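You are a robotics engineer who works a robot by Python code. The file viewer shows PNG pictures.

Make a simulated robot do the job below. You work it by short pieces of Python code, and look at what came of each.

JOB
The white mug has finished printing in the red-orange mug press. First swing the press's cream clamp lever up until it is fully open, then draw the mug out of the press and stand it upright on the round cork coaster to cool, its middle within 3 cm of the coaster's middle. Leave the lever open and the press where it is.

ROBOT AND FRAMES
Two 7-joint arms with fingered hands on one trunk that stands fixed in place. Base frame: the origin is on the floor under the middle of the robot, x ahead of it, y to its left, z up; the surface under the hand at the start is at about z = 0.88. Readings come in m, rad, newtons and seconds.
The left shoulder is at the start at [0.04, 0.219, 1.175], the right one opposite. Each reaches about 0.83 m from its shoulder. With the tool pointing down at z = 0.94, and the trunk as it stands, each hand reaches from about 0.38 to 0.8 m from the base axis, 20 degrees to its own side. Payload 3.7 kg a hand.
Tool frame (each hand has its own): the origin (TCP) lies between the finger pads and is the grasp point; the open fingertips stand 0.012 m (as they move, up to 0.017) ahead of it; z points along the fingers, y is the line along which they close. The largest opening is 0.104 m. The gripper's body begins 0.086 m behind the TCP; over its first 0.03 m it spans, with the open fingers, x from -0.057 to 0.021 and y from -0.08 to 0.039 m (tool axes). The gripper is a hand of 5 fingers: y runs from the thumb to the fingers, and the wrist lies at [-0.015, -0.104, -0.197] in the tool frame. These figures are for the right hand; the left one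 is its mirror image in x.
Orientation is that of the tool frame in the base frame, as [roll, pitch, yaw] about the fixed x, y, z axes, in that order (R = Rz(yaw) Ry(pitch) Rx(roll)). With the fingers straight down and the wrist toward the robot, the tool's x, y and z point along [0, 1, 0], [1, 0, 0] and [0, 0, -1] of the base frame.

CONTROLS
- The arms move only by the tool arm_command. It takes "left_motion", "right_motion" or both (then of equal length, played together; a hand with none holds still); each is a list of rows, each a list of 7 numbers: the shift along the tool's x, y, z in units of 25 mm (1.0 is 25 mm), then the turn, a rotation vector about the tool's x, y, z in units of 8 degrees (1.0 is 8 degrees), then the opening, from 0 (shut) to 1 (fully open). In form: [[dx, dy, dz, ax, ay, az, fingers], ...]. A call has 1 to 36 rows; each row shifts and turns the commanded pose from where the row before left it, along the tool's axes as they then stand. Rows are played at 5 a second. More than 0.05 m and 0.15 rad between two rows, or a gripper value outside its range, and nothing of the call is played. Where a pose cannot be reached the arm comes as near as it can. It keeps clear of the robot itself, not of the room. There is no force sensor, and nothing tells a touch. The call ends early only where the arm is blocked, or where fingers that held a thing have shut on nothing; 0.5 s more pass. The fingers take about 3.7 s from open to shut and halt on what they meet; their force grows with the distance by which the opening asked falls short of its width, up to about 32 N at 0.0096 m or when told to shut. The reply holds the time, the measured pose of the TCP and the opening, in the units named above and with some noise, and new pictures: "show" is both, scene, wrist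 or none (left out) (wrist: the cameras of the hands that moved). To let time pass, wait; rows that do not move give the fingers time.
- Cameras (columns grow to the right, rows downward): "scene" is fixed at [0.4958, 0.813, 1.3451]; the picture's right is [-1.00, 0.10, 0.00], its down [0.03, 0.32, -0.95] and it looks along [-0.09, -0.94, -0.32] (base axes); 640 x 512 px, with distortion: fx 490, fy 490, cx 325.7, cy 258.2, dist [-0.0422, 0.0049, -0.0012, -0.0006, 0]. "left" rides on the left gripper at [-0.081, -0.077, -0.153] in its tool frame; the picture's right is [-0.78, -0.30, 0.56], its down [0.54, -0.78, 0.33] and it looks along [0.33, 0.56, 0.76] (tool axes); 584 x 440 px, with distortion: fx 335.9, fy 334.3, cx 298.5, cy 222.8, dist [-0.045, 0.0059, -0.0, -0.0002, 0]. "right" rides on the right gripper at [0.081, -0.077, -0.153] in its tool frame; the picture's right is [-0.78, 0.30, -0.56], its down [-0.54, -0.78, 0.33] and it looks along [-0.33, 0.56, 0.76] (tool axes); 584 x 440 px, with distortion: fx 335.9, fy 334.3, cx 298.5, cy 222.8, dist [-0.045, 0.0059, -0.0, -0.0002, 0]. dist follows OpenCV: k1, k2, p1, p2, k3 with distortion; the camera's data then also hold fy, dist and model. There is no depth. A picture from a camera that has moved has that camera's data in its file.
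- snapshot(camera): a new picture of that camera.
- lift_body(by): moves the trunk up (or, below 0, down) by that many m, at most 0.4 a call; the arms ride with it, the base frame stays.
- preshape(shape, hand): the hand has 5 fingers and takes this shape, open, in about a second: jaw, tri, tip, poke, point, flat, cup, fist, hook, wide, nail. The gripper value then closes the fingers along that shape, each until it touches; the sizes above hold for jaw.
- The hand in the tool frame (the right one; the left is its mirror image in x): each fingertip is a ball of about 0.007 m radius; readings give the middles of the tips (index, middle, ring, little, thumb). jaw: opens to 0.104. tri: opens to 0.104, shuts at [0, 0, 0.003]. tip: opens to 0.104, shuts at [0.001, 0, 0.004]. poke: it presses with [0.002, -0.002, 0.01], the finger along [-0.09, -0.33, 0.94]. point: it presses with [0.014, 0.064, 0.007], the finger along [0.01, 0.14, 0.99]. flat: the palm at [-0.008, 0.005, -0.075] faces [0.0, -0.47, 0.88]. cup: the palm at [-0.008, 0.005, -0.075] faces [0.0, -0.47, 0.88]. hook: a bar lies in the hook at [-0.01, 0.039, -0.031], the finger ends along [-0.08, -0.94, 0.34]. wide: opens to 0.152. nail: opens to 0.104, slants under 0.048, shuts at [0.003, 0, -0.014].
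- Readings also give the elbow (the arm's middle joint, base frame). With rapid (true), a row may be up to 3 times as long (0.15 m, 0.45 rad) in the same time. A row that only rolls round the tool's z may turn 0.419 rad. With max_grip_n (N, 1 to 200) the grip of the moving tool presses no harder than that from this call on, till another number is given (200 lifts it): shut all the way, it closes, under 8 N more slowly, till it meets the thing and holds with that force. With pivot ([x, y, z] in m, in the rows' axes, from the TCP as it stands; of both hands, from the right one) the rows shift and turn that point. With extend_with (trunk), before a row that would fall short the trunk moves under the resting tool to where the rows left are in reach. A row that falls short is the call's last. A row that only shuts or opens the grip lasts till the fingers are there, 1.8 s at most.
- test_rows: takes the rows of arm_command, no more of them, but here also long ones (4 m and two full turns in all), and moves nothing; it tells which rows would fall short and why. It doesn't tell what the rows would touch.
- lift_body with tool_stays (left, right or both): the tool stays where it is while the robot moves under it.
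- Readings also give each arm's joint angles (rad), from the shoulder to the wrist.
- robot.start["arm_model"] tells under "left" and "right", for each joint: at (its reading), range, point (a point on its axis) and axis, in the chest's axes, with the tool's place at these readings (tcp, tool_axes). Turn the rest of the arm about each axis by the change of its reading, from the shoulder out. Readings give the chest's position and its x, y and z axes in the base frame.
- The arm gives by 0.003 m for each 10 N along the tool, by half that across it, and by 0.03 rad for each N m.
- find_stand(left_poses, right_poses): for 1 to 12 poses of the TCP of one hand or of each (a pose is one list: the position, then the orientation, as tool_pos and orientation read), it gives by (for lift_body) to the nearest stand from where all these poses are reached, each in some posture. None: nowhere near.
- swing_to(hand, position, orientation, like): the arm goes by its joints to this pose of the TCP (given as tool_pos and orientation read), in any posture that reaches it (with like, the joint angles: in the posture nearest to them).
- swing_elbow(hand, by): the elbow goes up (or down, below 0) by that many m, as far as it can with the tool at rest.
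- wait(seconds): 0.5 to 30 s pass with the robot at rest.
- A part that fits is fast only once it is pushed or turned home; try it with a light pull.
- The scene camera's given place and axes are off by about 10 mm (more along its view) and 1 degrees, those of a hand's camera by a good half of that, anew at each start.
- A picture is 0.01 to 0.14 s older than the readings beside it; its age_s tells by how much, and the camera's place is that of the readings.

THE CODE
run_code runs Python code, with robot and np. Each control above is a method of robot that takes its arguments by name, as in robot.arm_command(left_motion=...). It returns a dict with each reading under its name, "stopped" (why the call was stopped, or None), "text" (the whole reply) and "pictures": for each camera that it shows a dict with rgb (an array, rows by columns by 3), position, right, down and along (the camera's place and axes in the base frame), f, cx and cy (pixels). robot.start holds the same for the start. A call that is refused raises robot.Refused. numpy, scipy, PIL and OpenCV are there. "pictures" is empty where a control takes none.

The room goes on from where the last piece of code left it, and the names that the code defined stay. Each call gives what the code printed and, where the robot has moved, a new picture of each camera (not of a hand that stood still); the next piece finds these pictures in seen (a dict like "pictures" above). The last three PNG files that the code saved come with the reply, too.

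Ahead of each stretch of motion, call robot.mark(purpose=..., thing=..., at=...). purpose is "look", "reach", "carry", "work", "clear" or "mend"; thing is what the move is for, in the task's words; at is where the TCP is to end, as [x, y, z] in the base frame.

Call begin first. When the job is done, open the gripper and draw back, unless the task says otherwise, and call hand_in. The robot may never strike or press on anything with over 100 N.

Request:
begin()

```text
The code runs in /workdir/runs/start0.
clock: 0.0
left_tool_pos: [0.3607, 0.2297, 1.3328]
left_orientation: [-3.14, 0.001, 1.572]
left_opening: 0.1035
left_shape: jaw
left_fingertips: [[-0.0062, 0.0582, 0.0035], [0.0104, 0.0592, 0.0042], [0.0279, 0.0603, 0.0], [0.0426, 0.0576, -0.0193], [0.0002, -0.0598, 0.0021]]
left_joint angles: [-0.033, 2.37, 0.86, 1.777, 2.152, -1.457, 0.747]
left_elbow: [0.062, 0.43, 1.4112]
right_tool_pos: [0.4611, -0.0931, 1.2847]
right_orientation: [-3.14, 0.001, 1.571]
right_opening: 0.1034
right_shape: jaw
right_fingertips: [[0.0054, 0.0582, 0.0034], [-0.0109, 0.0591, 0.0034], [-0.0285, 0.0582, 0.0004], [-0.0435, 0.0573, -0.019], [-0.0002, -0.0586, 0.0023]]
right_joint angles: [2.351, 0.515, -1.58, 1.599, -1.452, 1.625, -2.054]
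right_elbow: [0.2443, -0.3587, 1.3745]
trunk travel left (down, up): [-0.412, 0.06]
chest position: [0.0006, 0.0006, 1.1743]
chest axes: [[1.0, 0.0, -0.0012], [0.0, 1.0, -0.0006], [0.0012, 0.0006, 1.0]]
at 0 s; pictures: scene, right, left
```

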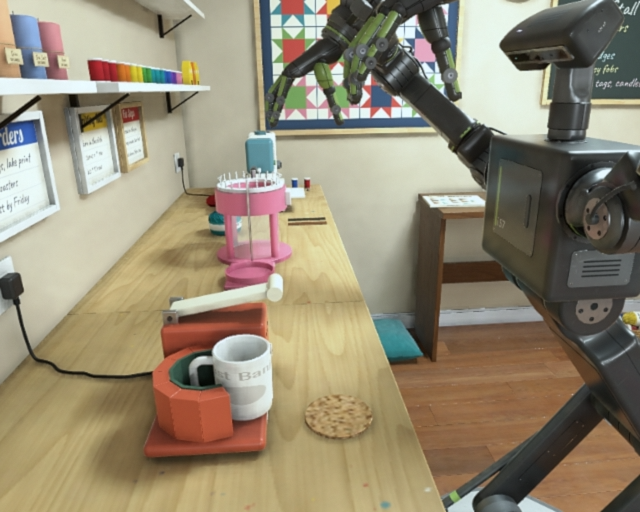

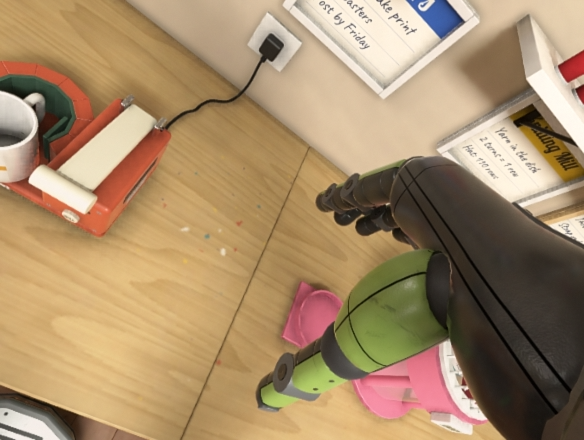

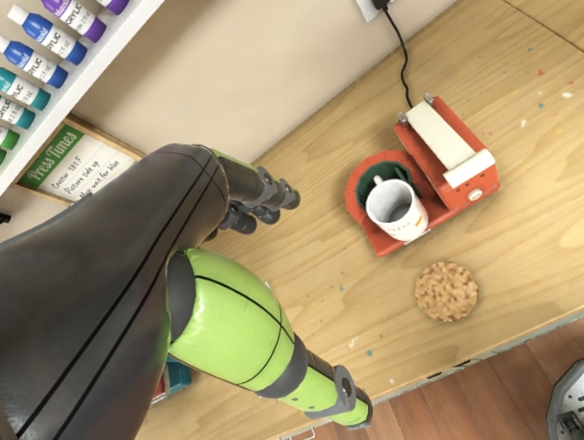

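```python
import numpy as np, cv2
from PIL import Image
print(robot.start.keys())
P=robot.start['pictures']
for k,v in P.items():
    print(k,{a:(b if a!='rgb' else b.shape) for a,b in v.items()})
print(robot.start['arm_model'])
def crop(p,box,s,name):
    im=Image.fromarray(p['rgb']).crop(box)
    im=im.resize((im.width*s,im.height*s),Image.BICUBIC); im.save(name)
crop(P['scene'],(130,260,390,470),4,'a.png')
crop(P['left'],(330,80,510,330),5,'b.png')
crop(P['right'],(0,50,190,250),5,'c.png')
```

```text
dict_keys(['stopped', 'text', 'clock', 'left_tool_pos', 'left_orientation', 'left_opening', 'left_shape', 'left_fingertips', 'left_joint angles', 'left_elbow', 'right_tool_pos', 'right_orientation', 'right_opening', 'right_shape', 'right_fingertips', 'right_joint angles', 'right_elbow', 'trunk travel left (down, up)', 'chest position', 'chest axes', 'pictures', 'arm_model'])
scene {'position': array([0.4958, 0.813 , 1.3451]), 'right': array([-0.9955,  0.0951,  0.    ]), 'down': array([ 0.0304,  0.3179, -0.9476]), 'along': array([-0.0901, -0.9433, -0.3193]), 'f': 490.0, 'cx': 325.7, 'cy': 258.2, 'fy': 490.0, 'dist': array([-0.0422,  0.0049, -0.0012, -0.0006,  0.    ]), 'model': 'radial', 'age_s': 0.034, 'rgb': (512, 640, 3)}
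right {'position': array([ 0.3849, -0.0103,  1.4357]), 'right': array([ 0.297 , -0.775 ,  0.5578]), 'down': array([-0.7757, -0.5365, -0.3325]), 'along': array([ 0.5569, -0.3339, -0.7605]), 'f': 335.9, 'cx': 298.5, 'cy': 222.8, 'fy': 334.3, 'dist': array([-0.045 ,  0.0059, -0.    , -0.0002,  0.    ]), 'model': 'radial', 'age_s': 0.024, 'rgb': (440, 584, 3)}
left {'position': array([0.284 , 0.1473, 1.484 ]), 'right': array([-0.2947, -0.7778, -0.5552]), 'down': array([-0.7774,  0.533 , -0.334 ]), 'along': array([ 0.5556,  0.3333, -0.7617]), 'f': 335.9, 'cx': 298.5, 'cy': 222.8, 'fy': 334.3, 'dist': array([-0.045 ,  0.0059, -0.    , -0.0002,  0.    ]), 'model': 'radial', 'age_s': 0.024, 'rgb': (440, 584, 3)}
{'left': {'at': [-0.03368, 2.36963, 0.86097, 1.77692, 2.15217, -1.45787, 0.74787], 'range': [[-1.15192, 2.96706], [-0.40143, 2.56563], [-2.56563, 2.56563], [0.03491, 2.51327], [-2.86234, 2.86234], [-2.00713, 2.00713], [-3.00197, 3.00197]], 'point': [[0.0386, 0.1499, 0.0007], [0.0386, 0.2184, 0.0008], [0.0408, 0.2848, 0.069], [0.0594, 0.4287, 0.2382], [0.1234, 0.3769, 0.2871], [0.2528, 0.2425, 0.3568], [0.286, 0.2425, 0.3129]], 'axis': [[0.0, -1.0, -0.0006], [0.9995, 0.0, -0.0325], [-0.0233, -0.6971, -0.7166], [0.7433, 0.4673, -0.4787], [-0.6496, 0.675, -0.3498], [-0.5416, -0.7338, -0.4101], [-0.6033, -0.0004, 0.7975]], 'slides': [False, False, False, False, False, False, False], 'tcp': [0.3576, 0.2275, 0.1597], 'tool_axes': [[-0.001, 1.0, -0.0002], [1.0, 0.001, 0.0018], [0.0018, -0.0002, -1.0]]}, 'right': {'at': [2.35166, 0.51452, -1.57952, 1.59925, -1.45159, 1.6249, -2.05425], 'range': [[-1.15192, 2.96706], [-0.40143, 2.56563], [-2.56563, 2.56563], [0.03491, 2.51327], [-2.86234, 2.86234], [-2.00713, 2.00713], [-3.00197, 3.00197]], 'point': [[0.0386, -0.1513, 0.0005], [0.0386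, -0.2198, 0.0005], [0.0974, -0.2667, 0.0589], [0.2416, -0.3587, 0.2018], [0.2858, -0.2852, 0.2446], [0.353, -0.1092, 0.309], [0.3862, -0.1092, 0.2651]], 'axis': [[0.0, -1.0, -0.0006], [0.7047, 0.0004, -0.7095], [0.6176, -0.4925, 0.6132], [-0.7016, 0.0072, 0.7125], [0.3376, 0.8839, 0.3235], [-0.7065, 0.4651, -0.5334], [0.6028, 0.0005, -0.7979]], 'slides': [False, False, False, False, False, False, False], 'tcp': [0.4577, -0.0941, 0.1119], 'tool_axes': [[-0.0001, 1.0, 0.0006], [1.0, 0.0001, 0.0012], [0.0012, 0.0006, -1.0]]}}
at 0 s; pictures: a.png, b.png, c.png
```

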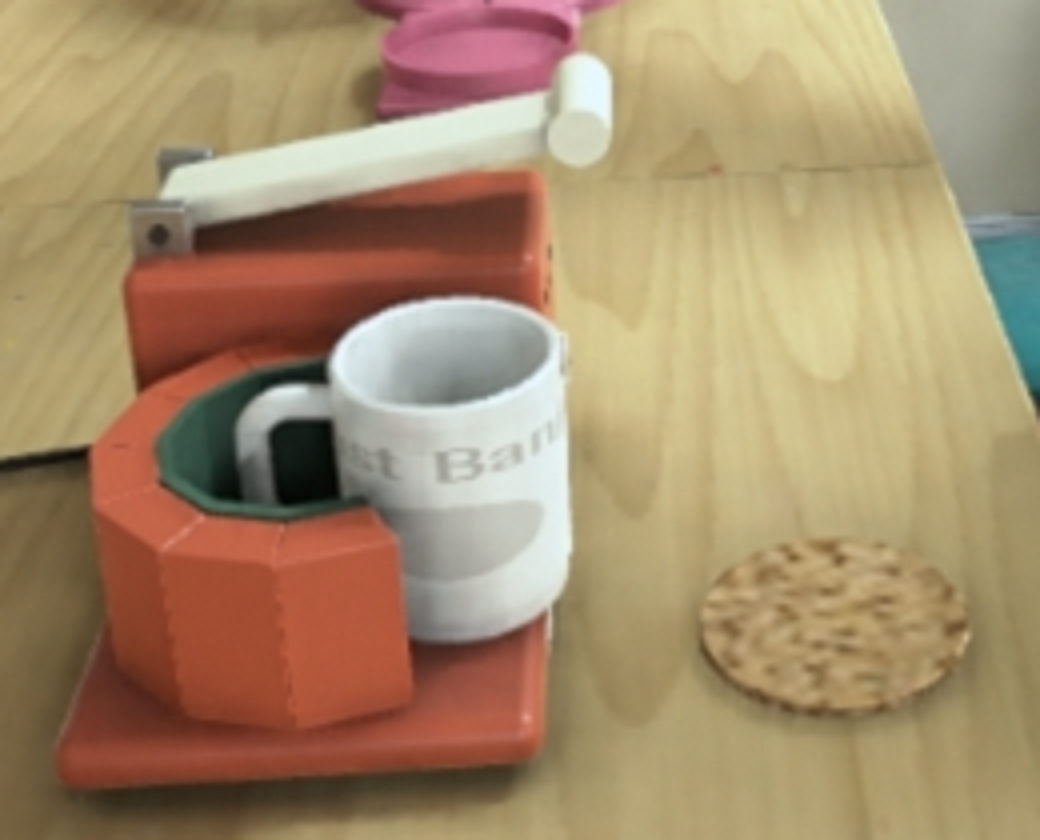

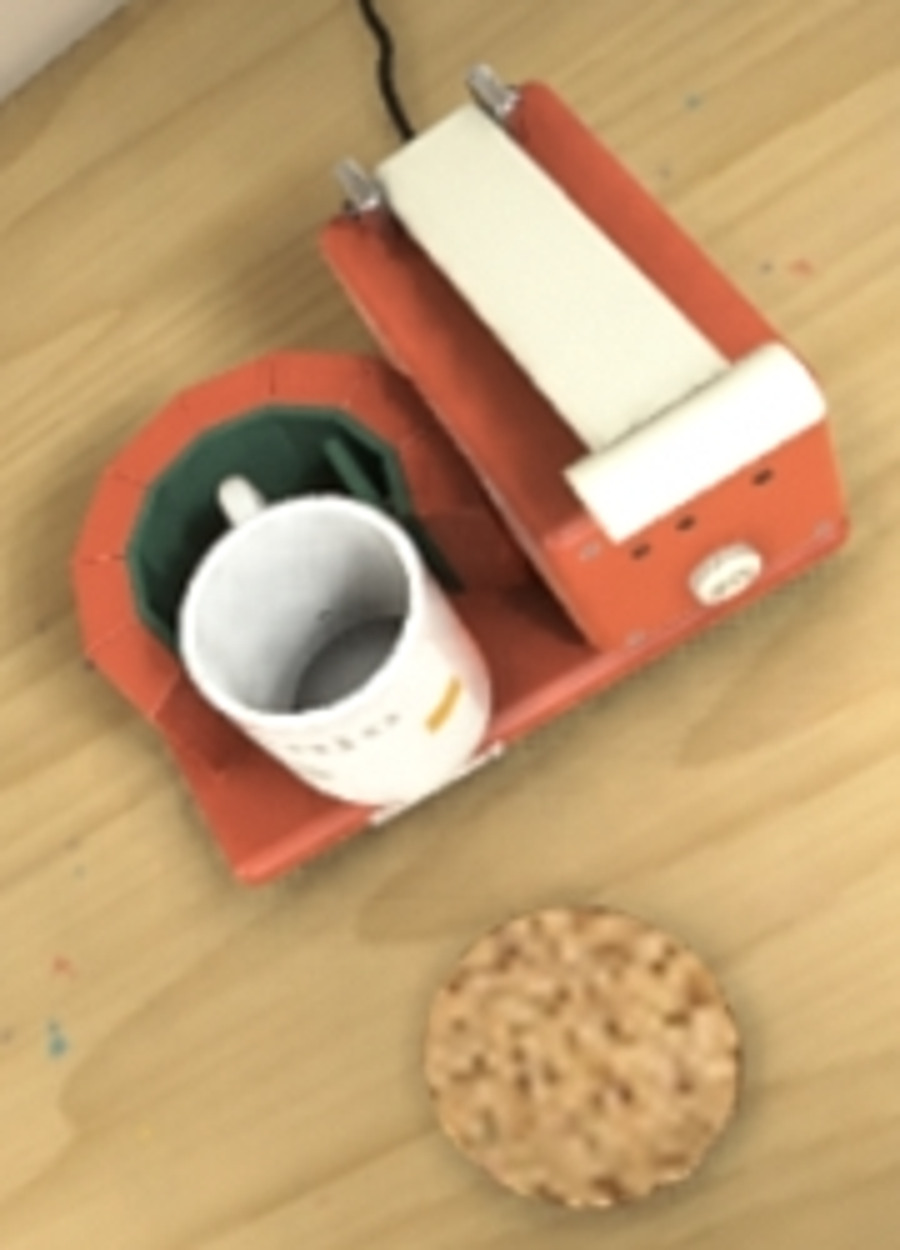

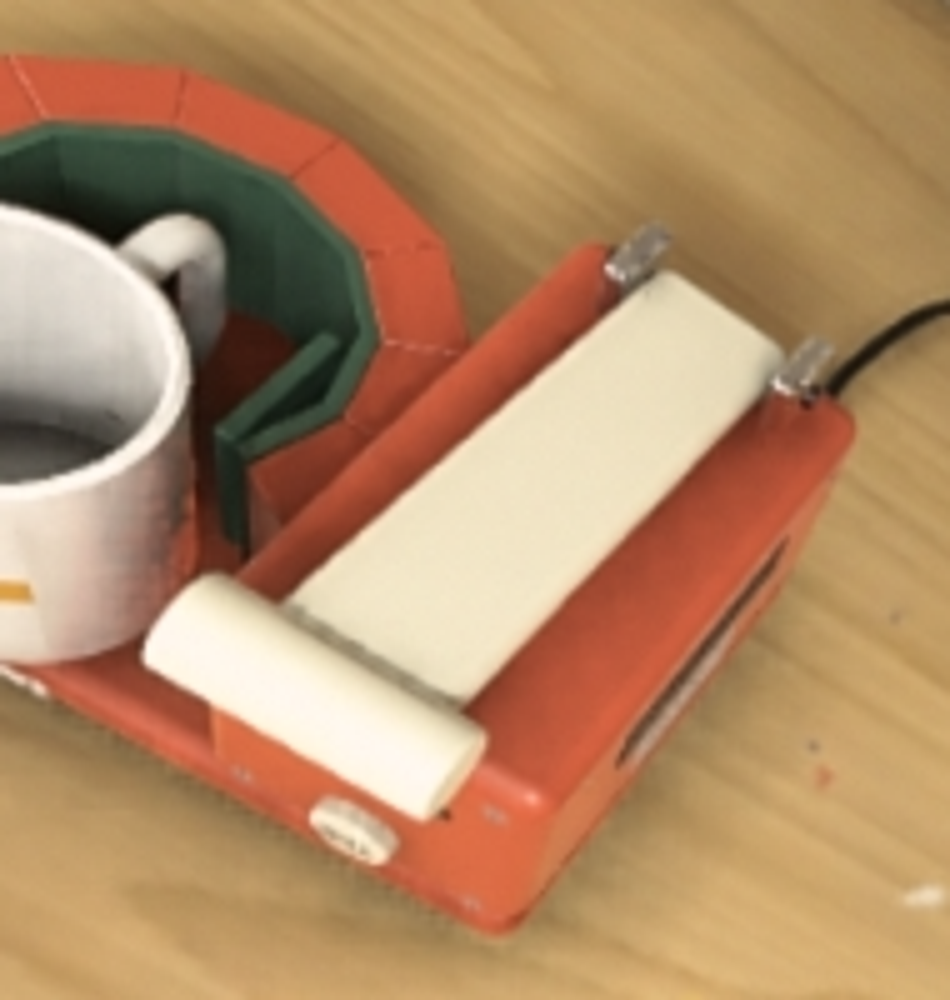

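```python
from scipy.spatial.transform import Rotation as Rot
def K(p): return np.array([[p['f'],0,p['cx']],[0,p.get('fy',p['f']),p['cy']],[0,0,1.]])
def Rc(p): return np.array([p['right'],p['down'],p['along']])
def ray(p,uv):
    n=cv2.undistortPoints(np.array([[uv]],float),K(p),np.array(p['dist'],float))[0,0]
    d=Rc(p).T@np.array([n[0],n[1],1]); return np.array(p['position']),d/np.linalg.norm(d)
def proj(p,X):
    X=np.atleast_2d(X).astype(float); c=(X-p['position'])@Rc(p).T
    return cv2.projectPoints(c,np.zeros(3),np.zeros(3),K(p),np.array(p['dist'],float))[0][:,0]
def tri(obs):
    A=np.zeros((3,3));b=np.zeros(3);rs=[ray(p,uv) for p,uv in obs]
    for o,d in rs:
        M=np.eye(3)-np.outer(d,d);A+=M;b+=M@o
    X=np.linalg.solve(A,b)
    return X.round(4),[round(float(np.linalg.norm(np.cross(X-o,d))),4) for o,d in rs]
def onz(p,uv,z):
    o,d=ray(p,uv); return (o+d*(z-o[2])/d[2]).round(4)
S=lambda u,v:(P['scene'],(130+(u+.5)/4-.5,260+(v+.5)/4-.5))
L=lambda u,v:(P['left'],(330+(u+.5)/5-.5,80+(v+.5)/5-.5))
Rr=lambda u,v:(P['right'],(0+(u+.5)/5-.5,50+(v+.5)/5-.5))
print('handle +y end',tri([S(580,135),L(592,505),Rr(185,620)]))
print('handle -y end',tri([S(582,80),L(802,385),Rr(460,775)]))
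print('bracket +y top',tri([S(160,205),L(355,183),Rr(640,250)]))
print('bracket -y top',tri([S(185,152),L(492,85),Rr(805,362)]))
print('coaster',tri([S(836,622),L(583,1055)]))
print('mug rim ctr',tri([S(445,355),L(303,610)]))
print('base corner +y near',tri([S(535,735),L(248,870)]))
print('box top corner -y near',tri([S(535,178),Rr(540,800)]))
print('box top corner +y near',tri([S(535,262),L(555,540)]))
print('box top corner +y far',tri([S(130,275),L(325,235),Rr(590,248)]))
print('box top corner -y far',tri([L(535,85),Rr(850,410)]))
print('knob',tri([L(727,578),Rr(352,835)]))
print('mug handle top',tri([S(270,395),L(235,490),Rr(185,222)]))
```

```text
handle +y end (array([0.5166, 0.1102, 1.0558]), [0.0093, 0.0016, 0.0108])
handle -y end (array([0.5157, 0.0526, 1.0561]), [0.009, 0.0034, 0.0123])
bracket +y top (array([0.6767, 0.1055, 1.0324]), [0.0081, 0.0008, 0.0088])
bracket -y top (array([0.6759, 0.0563, 1.0338]), [0.0079, 0.0019, 0.0091])
coaster (array([0.4238, 0.202 , 0.8925]), [0.006, 0.006])
mug rim ctr (array([0.5596, 0.1938, 1.0076]), [0.0037, 0.0037])
base corner +y near (array([0.5339, 0.2701, 0.9063]), [0.007, 0.007])
box top corner -y near (array([0.5389, 0.0439, 1.0103]), [0.0111, 0.0111])
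box top corner +y near (array([0.5314, 0.1212, 1.0075]), [0.0054, 0.0054])
box top corner +y far (array([0.6859, 0.1213, 1.0097]), [0.0065, 0.0013, 0.0078])
box top corner -y far (array([0.6888, 0.042 , 1.0145]), [0.0067, 0.0067])
knob (array([0.5406, 0.0819, 0.9293]), [0.0066, 0.0066])
mug handle top (array([0.6268, 0.1931, 0.9972]), [0.0098, 0.0016, 0.0113])
at 0 s; pictures: none, as the robot has not moved
```

```python
crop(P['scene'],(0,150,460,512),3,'a.png')
crop(P['left'],(280,0,584,440),3,'b.png')
crop(P['right'],(0,0,400,440),3,'c.png')
```

```text
at 0 s; pictures: a.png, b.png, c.png
```

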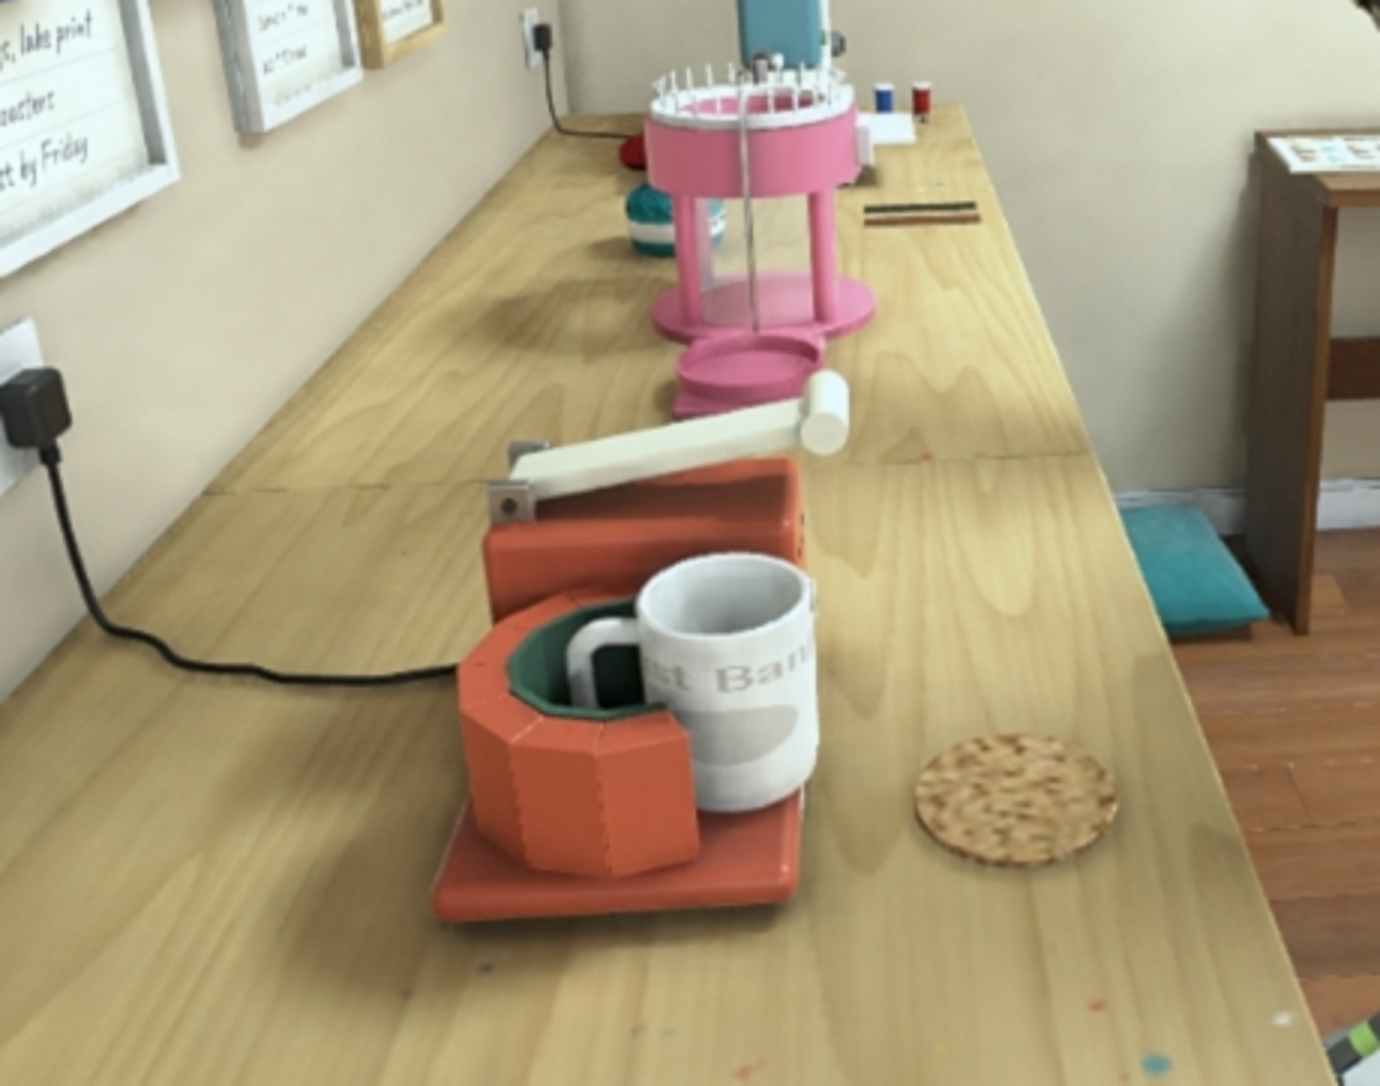

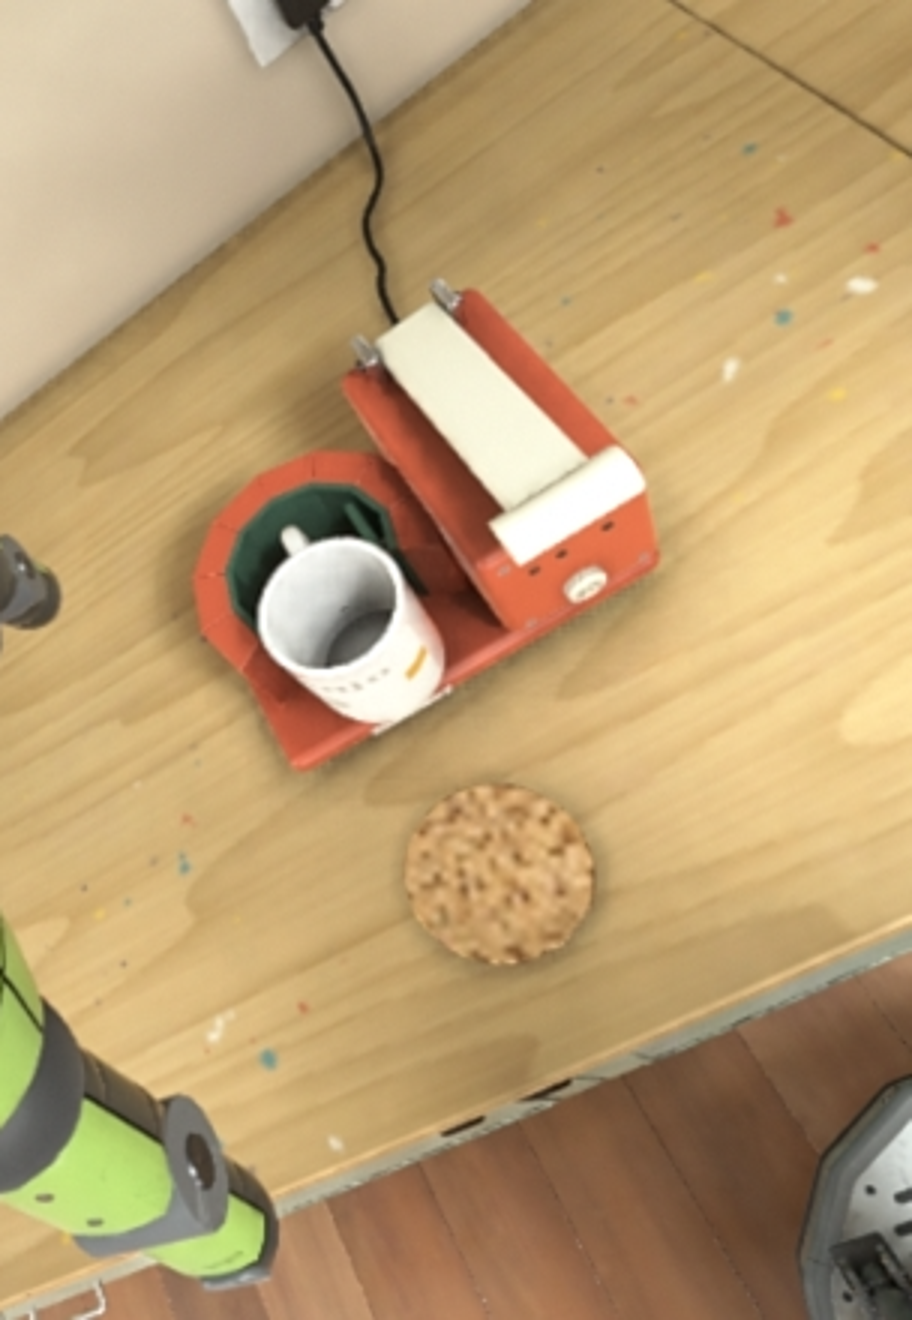

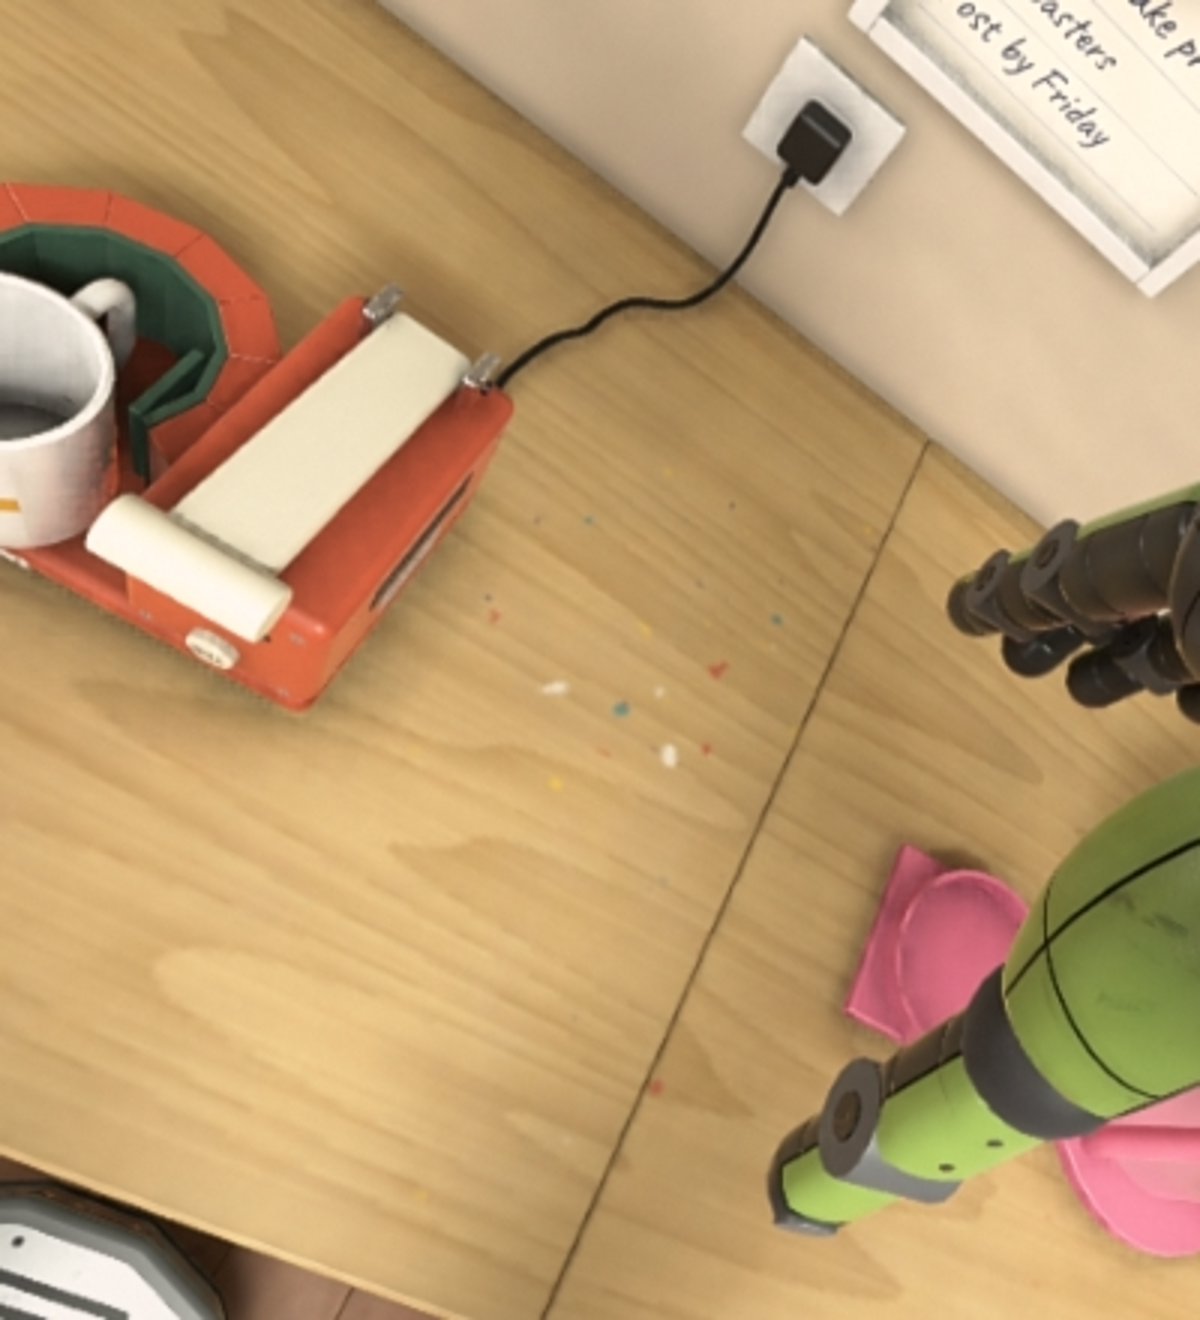

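```python
from scipy.optimize import least_squares
def cv(u,v,ox,oy,s): return (ox+(u+.5)/s-.5, oy+(v+.5)/s-.5)
s3=lambda u,v:('scene',cv(u,v,0,150,3)); l3=lambda u,v:('left',cv(u,v,280,0,3)); r3=lambda u,v:('right',cv(u,v,0,0,3))
s4=lambda u,v:('scene',cv(u,v,130,260,4)); l5=lambda u,v:('left',cv(u,v,330,80,5)); r5=lambda u,v:('right',cv(u,v,0,50,5))
tab=[[s3(1156,1064),l3(268,1058)],[s3(1098,1005),l3(304,1007)],[s3(1283,1019),l3(336,1143)],
[l3(783,317),r3(621,709)],[l3(862,286),r3(669,755)],[l3(783,218),r3(717,670)],[l3(749,149),r3(776,620)],[l3(731,369),r3(555,688)],
[l3(872,247),r3(706,749)],[l3(837,394),r3(556,783)],[l3(630,401),r3(493,616)],[l3(566,300),r3(588,520)],[l3(600,170),r3(732,506)],
[s3(926,457),r3(656,1087)],[s3(203,494),r3(929,441)],[s3(748,1071),l3(187,820)]]
oth=[[s3(51,462),r3(789,183),l3(316,30)],[l3(263,67),r3(743,133)],[s3(180,178),r3(1150,296)],
[s4(580,135),l5(592,505),r5(185,620)],[s4(160,205),l5(355,183),r5(640,250)],[s4(185,152),l5(492,85),r5(805,362)],[l5(727,578),r5(352,835)],[s4(836,622),l5(583,1055)],[s4(445,355),l5(303,610)]]
names=['scene','left','right']
def corr(p,x):
    q=dict(p); R=Rc(p); dR=Rot.from_rotvec(x[3:]).as_matrix()
    q['position']=np.array(p['position'])+R.T@x[:3]
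    R2=dR@R; q['right'],q['down'],q['along']=R2; return q
pts0=np.array([tri([(P[c],uv) for c,uv in o])[0] for o in tab+oth])
def res(x):
    C={n:corr(P[n],x[6*i:6*i+6]) for i,n in enumerate(names)}
    zt=x[18]; X=x[19:].reshape(-1,3); r=[]
    for j,o in enumerate(tab+oth):
        for c,uv in o: r+=list((proj(C[c],X[j])[0]-uv)/(0.5 if j<len(tab) else 0.9))
        if j<len(tab): r.append((X[j,2]-zt)/0.0005)
    r+=list(x[0:3]/np.array([.007,.007,.012]))+list(x[3:6]/.012)
    for i in (1,2): r+=list(x[6*i:6*i+3]/.004)+list(x[6*i+3:6*i+6]/.007)
    r.append((zt-.88)/.004)
    return np.array(r)
sol=least_squares(res,np.r_[np.zeros(18),.88,pts0.ravel()],loss='soft_l1')
x=sol.x;print(x[:18].reshape(3,6).round(4),x[18],sol.cost)
print(res(x).round(1))
CX={n:x[6*i:6*i+6] for i,n in enumerate(names)}
C={n:corr(P[n],CX[n]) for n in names}
T=lambda *o: tri([(C[c],uv) for c,uv in o])
print('handle +y end',T(s4(580,135),l5(592,505),r5(185,620)))
print('handle -y end',T(s4(582,80),l5(802,385),r5(460,775)))
print('bracket +y top',T(s4(160,205),l5(355,183),r5(640,250)))
print('bracket -y top',T(s4(185,152),l5(492,85),r5(805,362)))
print('coaster',T(s4(836,622),l5(583,1055)))
print('mug rim ctr',T(s4(445,355),l5(303,610)))
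print('base corner +y near',T(s4(535,735),l5(248,870)))
print('box top corner -y near',T(s4(535,178),r5(540,800)))
print('box top corner +y near',T(s4(535,262),l5(555,540)))
print('box top corner +y far',T(s4(130,275),l5(325,235),r5(590,248)))
print('box top corner -y far',T(l5(535,85),r5(850,410)))
print('knob',T(l5(727,578),r5(352,835)))
print('mug handle top',T(s4(270,395),l5(235,490),r5(185,222)))
```

```text
[[-0.0047  0.0025  0.0035  0.0093  0.0151 -0.0113]
 [-0.0017 -0.0009  0.0046  0.0005  0.0015  0.0022]
 [ 0.0011  0.006  -0.0055  0.0037  0.0015  0.0028]] 0.8800735747954626 7.616905967801351
[-0.2  0.1  0.2  0.2  0.1 -0.1 -0.2 -0.1  0.1 -0.1  0.2 -0.4 -0.5 -0.1
 -0.4 -0.   0.   0.   0.   0.  -0.4 -0.5 -0.3  0.7 -0.  -0.2  0.1  0.2
  0.3  0.   0.2 -0.  -0.1 -0.2 -0.  -0.2 -0.1  0.   0.2  0.   0.1  0.2
  0.2 -0.2  0.  -0.  -0.4 -0.3  0.1 -0.   0.2  0.  -0.1 -0.2 -0.  -0.
  0.6  0.5 -0.1  0.1  0.2 -0.1 -0.2 -0.2 -0.  -0.3  0.4  0.   0.2  0.1
  0.3 -0.2  0.1 -0.5 -0.2 -0.2  0.3  0.9  0.1  0.4 -0.   0.2 -0.4 -0.5
  0.8 -0.3 -0.1 -0.1 -0.1  0.1 -0.2 -0.3 -0.2  0.2  0.3  0.1  0.1  0.
  0.1 -0.2 -0.1 -0.   0.2  0.1  0.  -0.1  0.1 -0.2 -0.5  0.3  0.3  0.3
  0.   0.   0.  -0.   0.2  0.  -0.  -0.2  0.3  0.2 -0.1 -0.4 -0.7  0.4
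  0.3  0.8  1.3 -0.9 -0.4 -0.2  1.2  0.1  0.2  0.3  0.3  1.5 -1.4  0.5
  0.2  0.4  0. ]
handle +y end (array([0.5242, 0.1121, 1.0446]), [0.0004, 0.0001, 0.0003])
handle -y end (array([0.524 , 0.0526, 1.0434]), [0.0008, 0.0018, 0.0011])
bracket +y top (array([0.6874, 0.1077, 1.0218]), [0.0001, 0.0003, 0.0002])
bracket -y top (array([0.6877, 0.057 , 1.022 ]), [0.0002, 0.0007, 0.0006])
coaster (array([0.4363, 0.2039, 0.8821]), [0.0003, 0.0003])
mug rim ctr (array([0.5723, 0.197 , 0.9994]), [0.0006, 0.0006])
base corner +y near (array([0.5464, 0.2735, 0.8983]), [0.0017, 0.0017])
box top corner -y near (array([0.5472, 0.0424, 0.9964]), [0.0003, 0.0003])
box top corner +y near (array([0.545 , 0.1228, 0.9975]), [0.001, 0.001])
box top corner +y far (array([0.6963, 0.1238, 0.9992]), [0.0019, 0.0004, 0.0015])
box top corner -y far (array([0.6957, 0.0426, 1.0021]), [0.0016, 0.0016])
knob (array([0.5387, 0.0827, 0.9266]), [0.0, 0.0])
mug handle top (array([0.6352, 0.197 , 0.9877]), [0.0006, 0.0007, 0.0012])
at 0 s; pictures: none, as the robot has not moved
```

```python
def ony(p,uv,y):
    o,d=ray(p,uv); return (o+d*(y-o[1])/d[1]).round(4)
print('bolt',ony(C['scene'],s4(160,235)[1],0.1115))
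for uv in [(549,135),(611,135),(580,105),(580,165)]: print('cap',ony(C['scene'],s4(*uv)[1],0.1121))
for uv in [(195,195),(195,225),(548,122),(548,152)]: print('bar',ony(C['scene'],s4(*uv)[1],0.102))
print('bar corners', T(l5(378,168),r5(668,272)),T(l5(470,103),r5(782,350)),T(l5(592,448),r5(290,600)),T(l5(728,362),r5(465,700)))
print('ring top', T(s4(398,540),l5(155,718)), T(l5(268,352),r5(335,140)), T(l5(330,440),r5(330,337)))
print('ring tip -y', [onz(C['right'],r5(*uv)[1],0.965) for uv in [(220,430),(250,462),(280,525)]])
def circ(c,r,ax='z',n=60):
    t=np.linspace(0,2*np.pi,n)
    if ax=='z': return np.c_[c[0]+r*np.cos(t),c[1]+r*np.sin(t),c[2]+0*t]
    return np.c_[c[0]+r*np.cos(t),c[1]+0*t,c[2]+r*np.sin(t)]
def overlay(p,box,s,curves,name):
    im=np.array(Image.fromarray(p['rgb']).crop(box).resize(((box[2]-box[0])*s,(box[3]-box[1])*s),Image.BICUBIC))
    for cvv in curves:
        uv=(proj(p,cvv)-np.array(box[:2])+.5)*s-.5
        if len(uv)==1: cv2.circle(im,tuple(int(a) for a in uv[0]),4,(0,0,255),1)
        else: cv2.polylines(im,[uv.round().astype(np.int32)],False,(0,0,255),1)
    Image.fromarray(im).save(name)
cur=[circ([.5723,.197,.9994],.04),circ([.5723,.197,.902],.04),circ([.4363,.2039,.884],.05),circ([.5242,.1121,1.0446],.012,'y'),circ([.5242,.0526,1.0446],.012,'y')]
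overlay(C['scene'],(130,260,390,470),4,cur,'a.png')
overlay(C['left'],(330,80,510,330),5,cur,'b.png')
overlay(C['right'],(0,50,190,250),5,cur,'c.png')
```

```text
bolt [0.6878 0.1115 1.0108]
cap [0.5363 0.1121 1.0454]
cap [0.5126 0.1121 1.0442]
cap [0.5239 0.1121 1.0572]
cap [0.5251 0.1121 1.0322]
bar [0.6749 0.102  1.0227]
bar [0.6764 0.102  1.0099]
bar [0.5369 0.102  1.0466]
bar [0.5376 0.102  1.0339]
bar corners (array([0.6875, 0.0991, 1.021 ]), [0.0004, 0.0004]) (array([0.6881, 0.0645, 1.0202]), [0.0001, 0.0001]) (array([0.5425, 0.1026, 1.0383]), [0.0004, 0.0004]) (array([0.5422, 0.0623, 1.0396]), [0.0002, 0.0002])
ring top (array([0.5848, 0.2629, 0.9695]), [0.0003, 0.0003]) (array([0.6383, 0.162 , 1.045 ]), [0.0056, 0.0056]) (array([0.6421, 0.1616, 0.9691]), [0.0003, 0.0003])
ring tip -y [array([0.6028, 0.1639, 0.965 ]), array([0.5995, 0.1535, 0.965 ]), array([0.5887, 0.1377, 0.965 ])]
at 0 s; pictures: a.png, b.png, c.png
```

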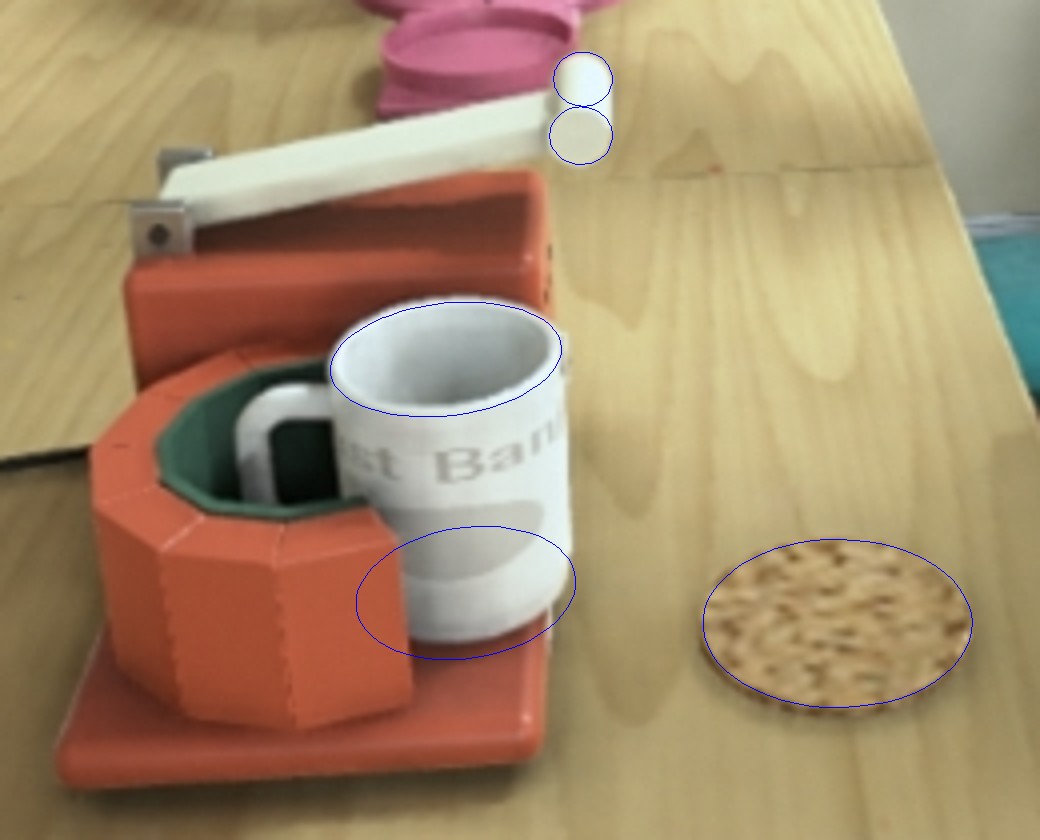

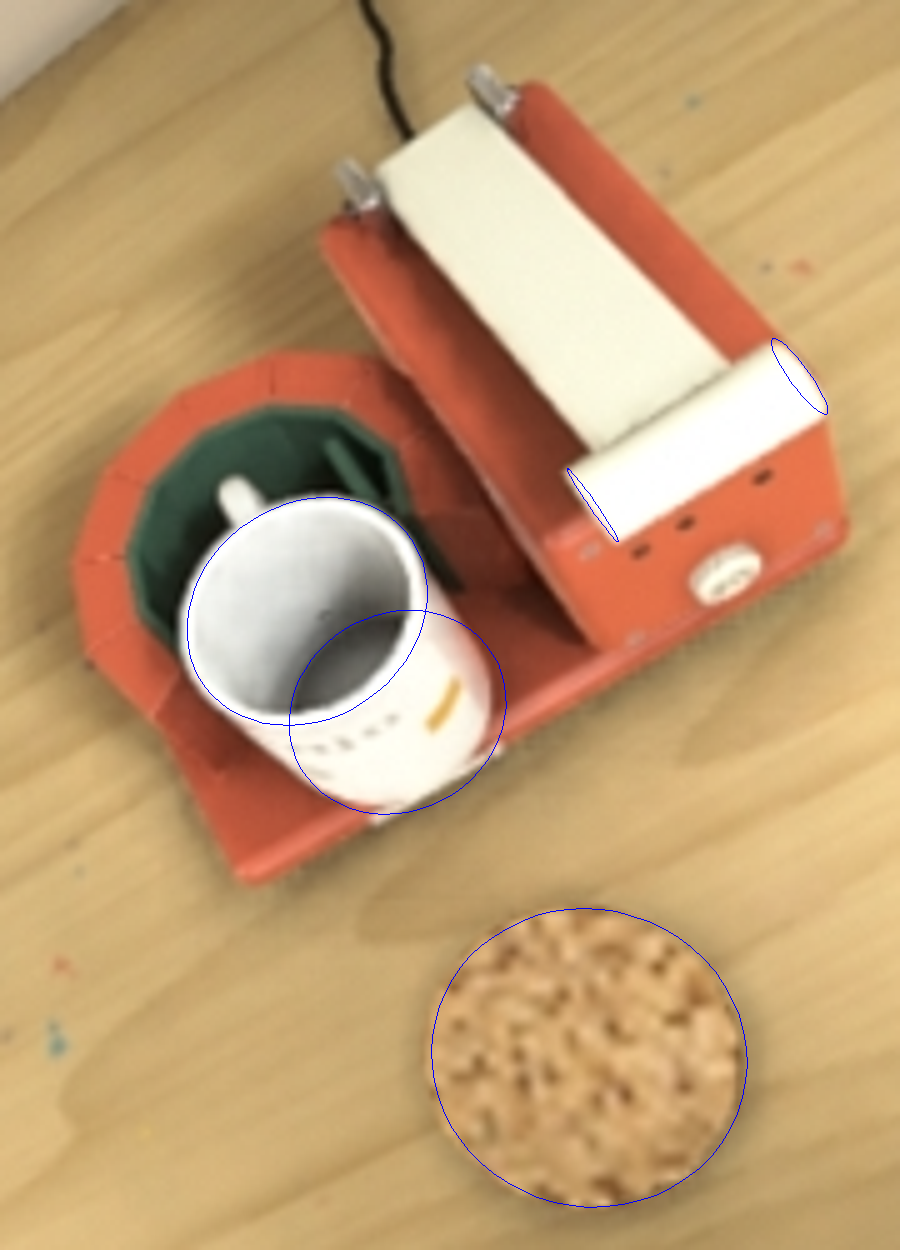

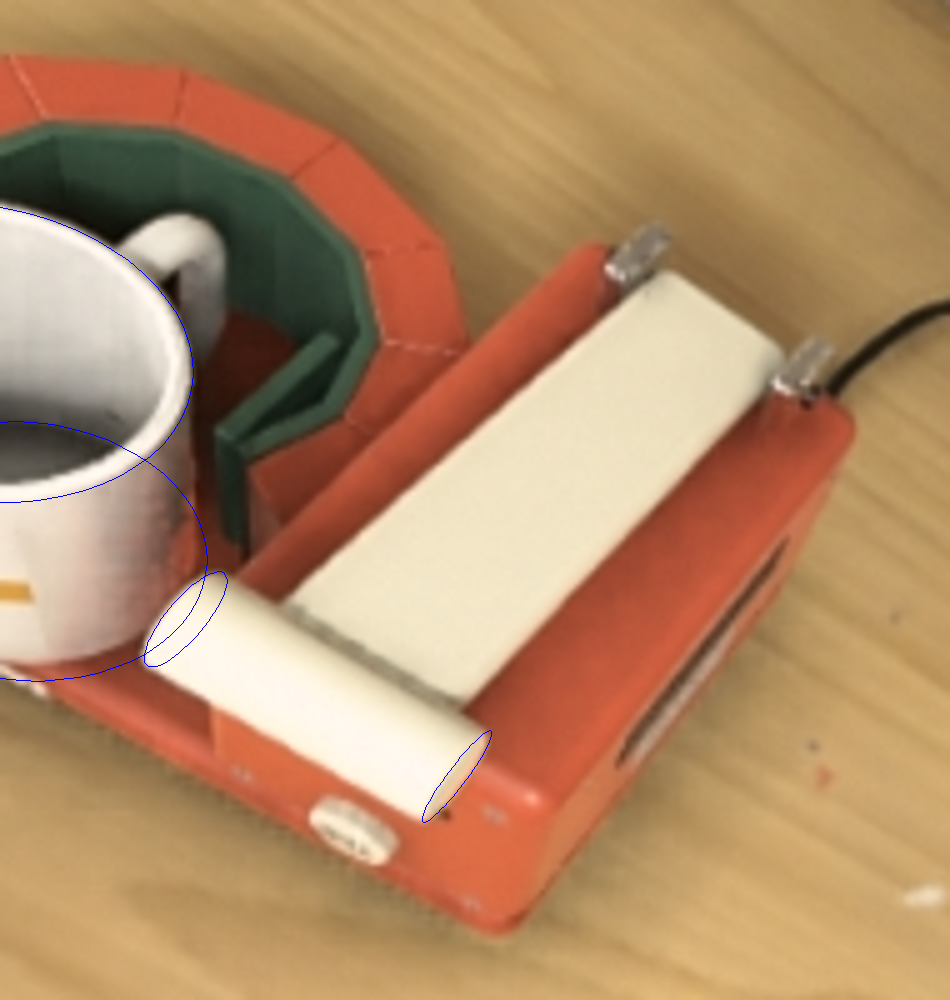

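```python
print('wall',onz(C['right'],r3(929,441)[1],.88),onz(C['left'],l3(5,420)[1],.88))
print('edge',onz(C['right'],r3(250,1235)[1],.88),onz(C['left'],l3(600,1050)[1],.88))
# shelf front edge: intersect planes from left and scene lines
def plane(p,a,b):
    o,d1=ray(p,a);_,d2=ray(p,b);n=np.cross(d1,d2);return o,n/np.linalg.norm(n)
o,n=plane(C['scene'],(0,93),(90,92))
for uv in [(2,195),(160,3)]:
    oo,d=ray(C['left'],uv); print('shelf L',oo+d*((o-oo)@n)/(d@n))
o,n=plane(C['scene'],(100,92),(208,90))
for uv in [(527,80),(582,148)]:
    oo,d=ray(C['right'],uv); print('shelf R',oo+d*((o-oo)@n)/(d@n))

def Rof(e): return Rot.from_euler('xyz',e).as_matrix()
def Eof(R): return Rot.from_matrix(R).as_euler('xyz')
def Rlever(p):
    p=np.radians(p); return np.array([[0,1,0],[np.sin(p),0,np.cos(p)],[np.cos(p),0,-np.sin(p)]]).T
def rows_from(p0,R0,poses):
    rows=[]
    for p,R,g in poses:
        d=R0.T@(np.array(p)-p0)/.025; a=Rot.from_matrix(R0.T@R).as_rotvec()/np.radians(8)
        rows.append([*map(float,d),*map(float,a),float(g)]); p0,R0=np.array(p),R
    return rows
H=np.array([.6877,.086,1.0125]); h0=np.array([.5242,.086,1.0446])
RL=np.linalg.norm(h0-H); a0=np.degrees(np.arctan2(h0[2]-H[2],H[0]-h0[0])); print(RL,a0)
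def hp(a,r=None):
    a=np.radians(a); return H+(r or RL)*np.array([-np.cos(a),0,np.sin(a)])
st=robot.start
pR,RR=np.array(st['right_tool_pos']),Rof(st['right_orientation'])
for p0,p1 in [(25,80),(35,80),(20,95)]:
    poses=[(h0-.06*Rlever(p0)[:,2],Rlever(p0),.6),(h0,Rlever(p0),.6)]
    for t in np.linspace(0,1,11)[1:]: poses.append((hp(a0+t*95),Rlever(p0+t*(p1-p0)),.2))
    print(p0,p1,robot.test_rows(right_motion=rows_from(pR,RR,poses))['text'])
```

```text
wall [ 0.9953 -0.2102  0.88  ] [0.9967 0.3741 0.88  ]
edge [ 0.3364 -0.0696  0.88  ] [0.3349 0.206  0.88  ]
shelf L [0.81909601 0.74694654 1.34725893]
shelf L [0.83273207 0.2879237  1.34603649]
shelf R [ 0.83313218 -0.27653952  1.34455358]
shelf R [ 0.84451997 -0.42829414  1.34475285]
0.16662130716087903 11.107617709244646
25 80 right hand would fall short: row 12 (row 12: the arm is stretched; short by 0.028 m and 0.105 rad; no clear posture reaches the last pose from here; it does with the tool turned by [0.367, -0.367, 0.07] rad about the base axes; with extend_with the robot looks for a place from which the rows are in reach)
right fingertips at the last pose, as now bent (base frame): [[0.79, 0.092, 1.182], [0.791, 0.075, 1.181], [0.79, 0.058, 1.185], [0.785, 0.043, 1.203], [0.674, 0.086, 1.162]]
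35 80 right hand would fall short: row 11, 12 (row 11: the arm is stretched; short by 0.004 m and 0.017 rad; no clear posture reaches the last pose from here; it does with the tool turned by [0.367, -0.367, 0.07] rad about the base axes; with extend_with the robot looks for a place from which the rows are in reach)
right fingertips at the last pose, as now bent (base frame): [[0.79, 0.092, 1.182], [0.791, 0.075, 1.181], [0.79, 0.058, 1.185], [0.785, 0.043, 1.203], [0.675, 0.086, 1.162]]
20 95 right hand would fall short: row 1, 2, 11, 12 (row 1: the arm would meet the robot's body; short by 0.018 m and 0.07 rad; no clear posture reaches the last pose from here; with extend_with the robot looks for a place from which the rows are in reach)
right fingertips at the last pose, as now bent (base frame): [[0.79, 0.092, 1.166], [0.791, 0.075, 1.165], [0.791, 0.058, 1.169], [0.791, 0.043, 1.188], [0.673, 0.086, 1.177]]
at 0 s; pictures: scene
```

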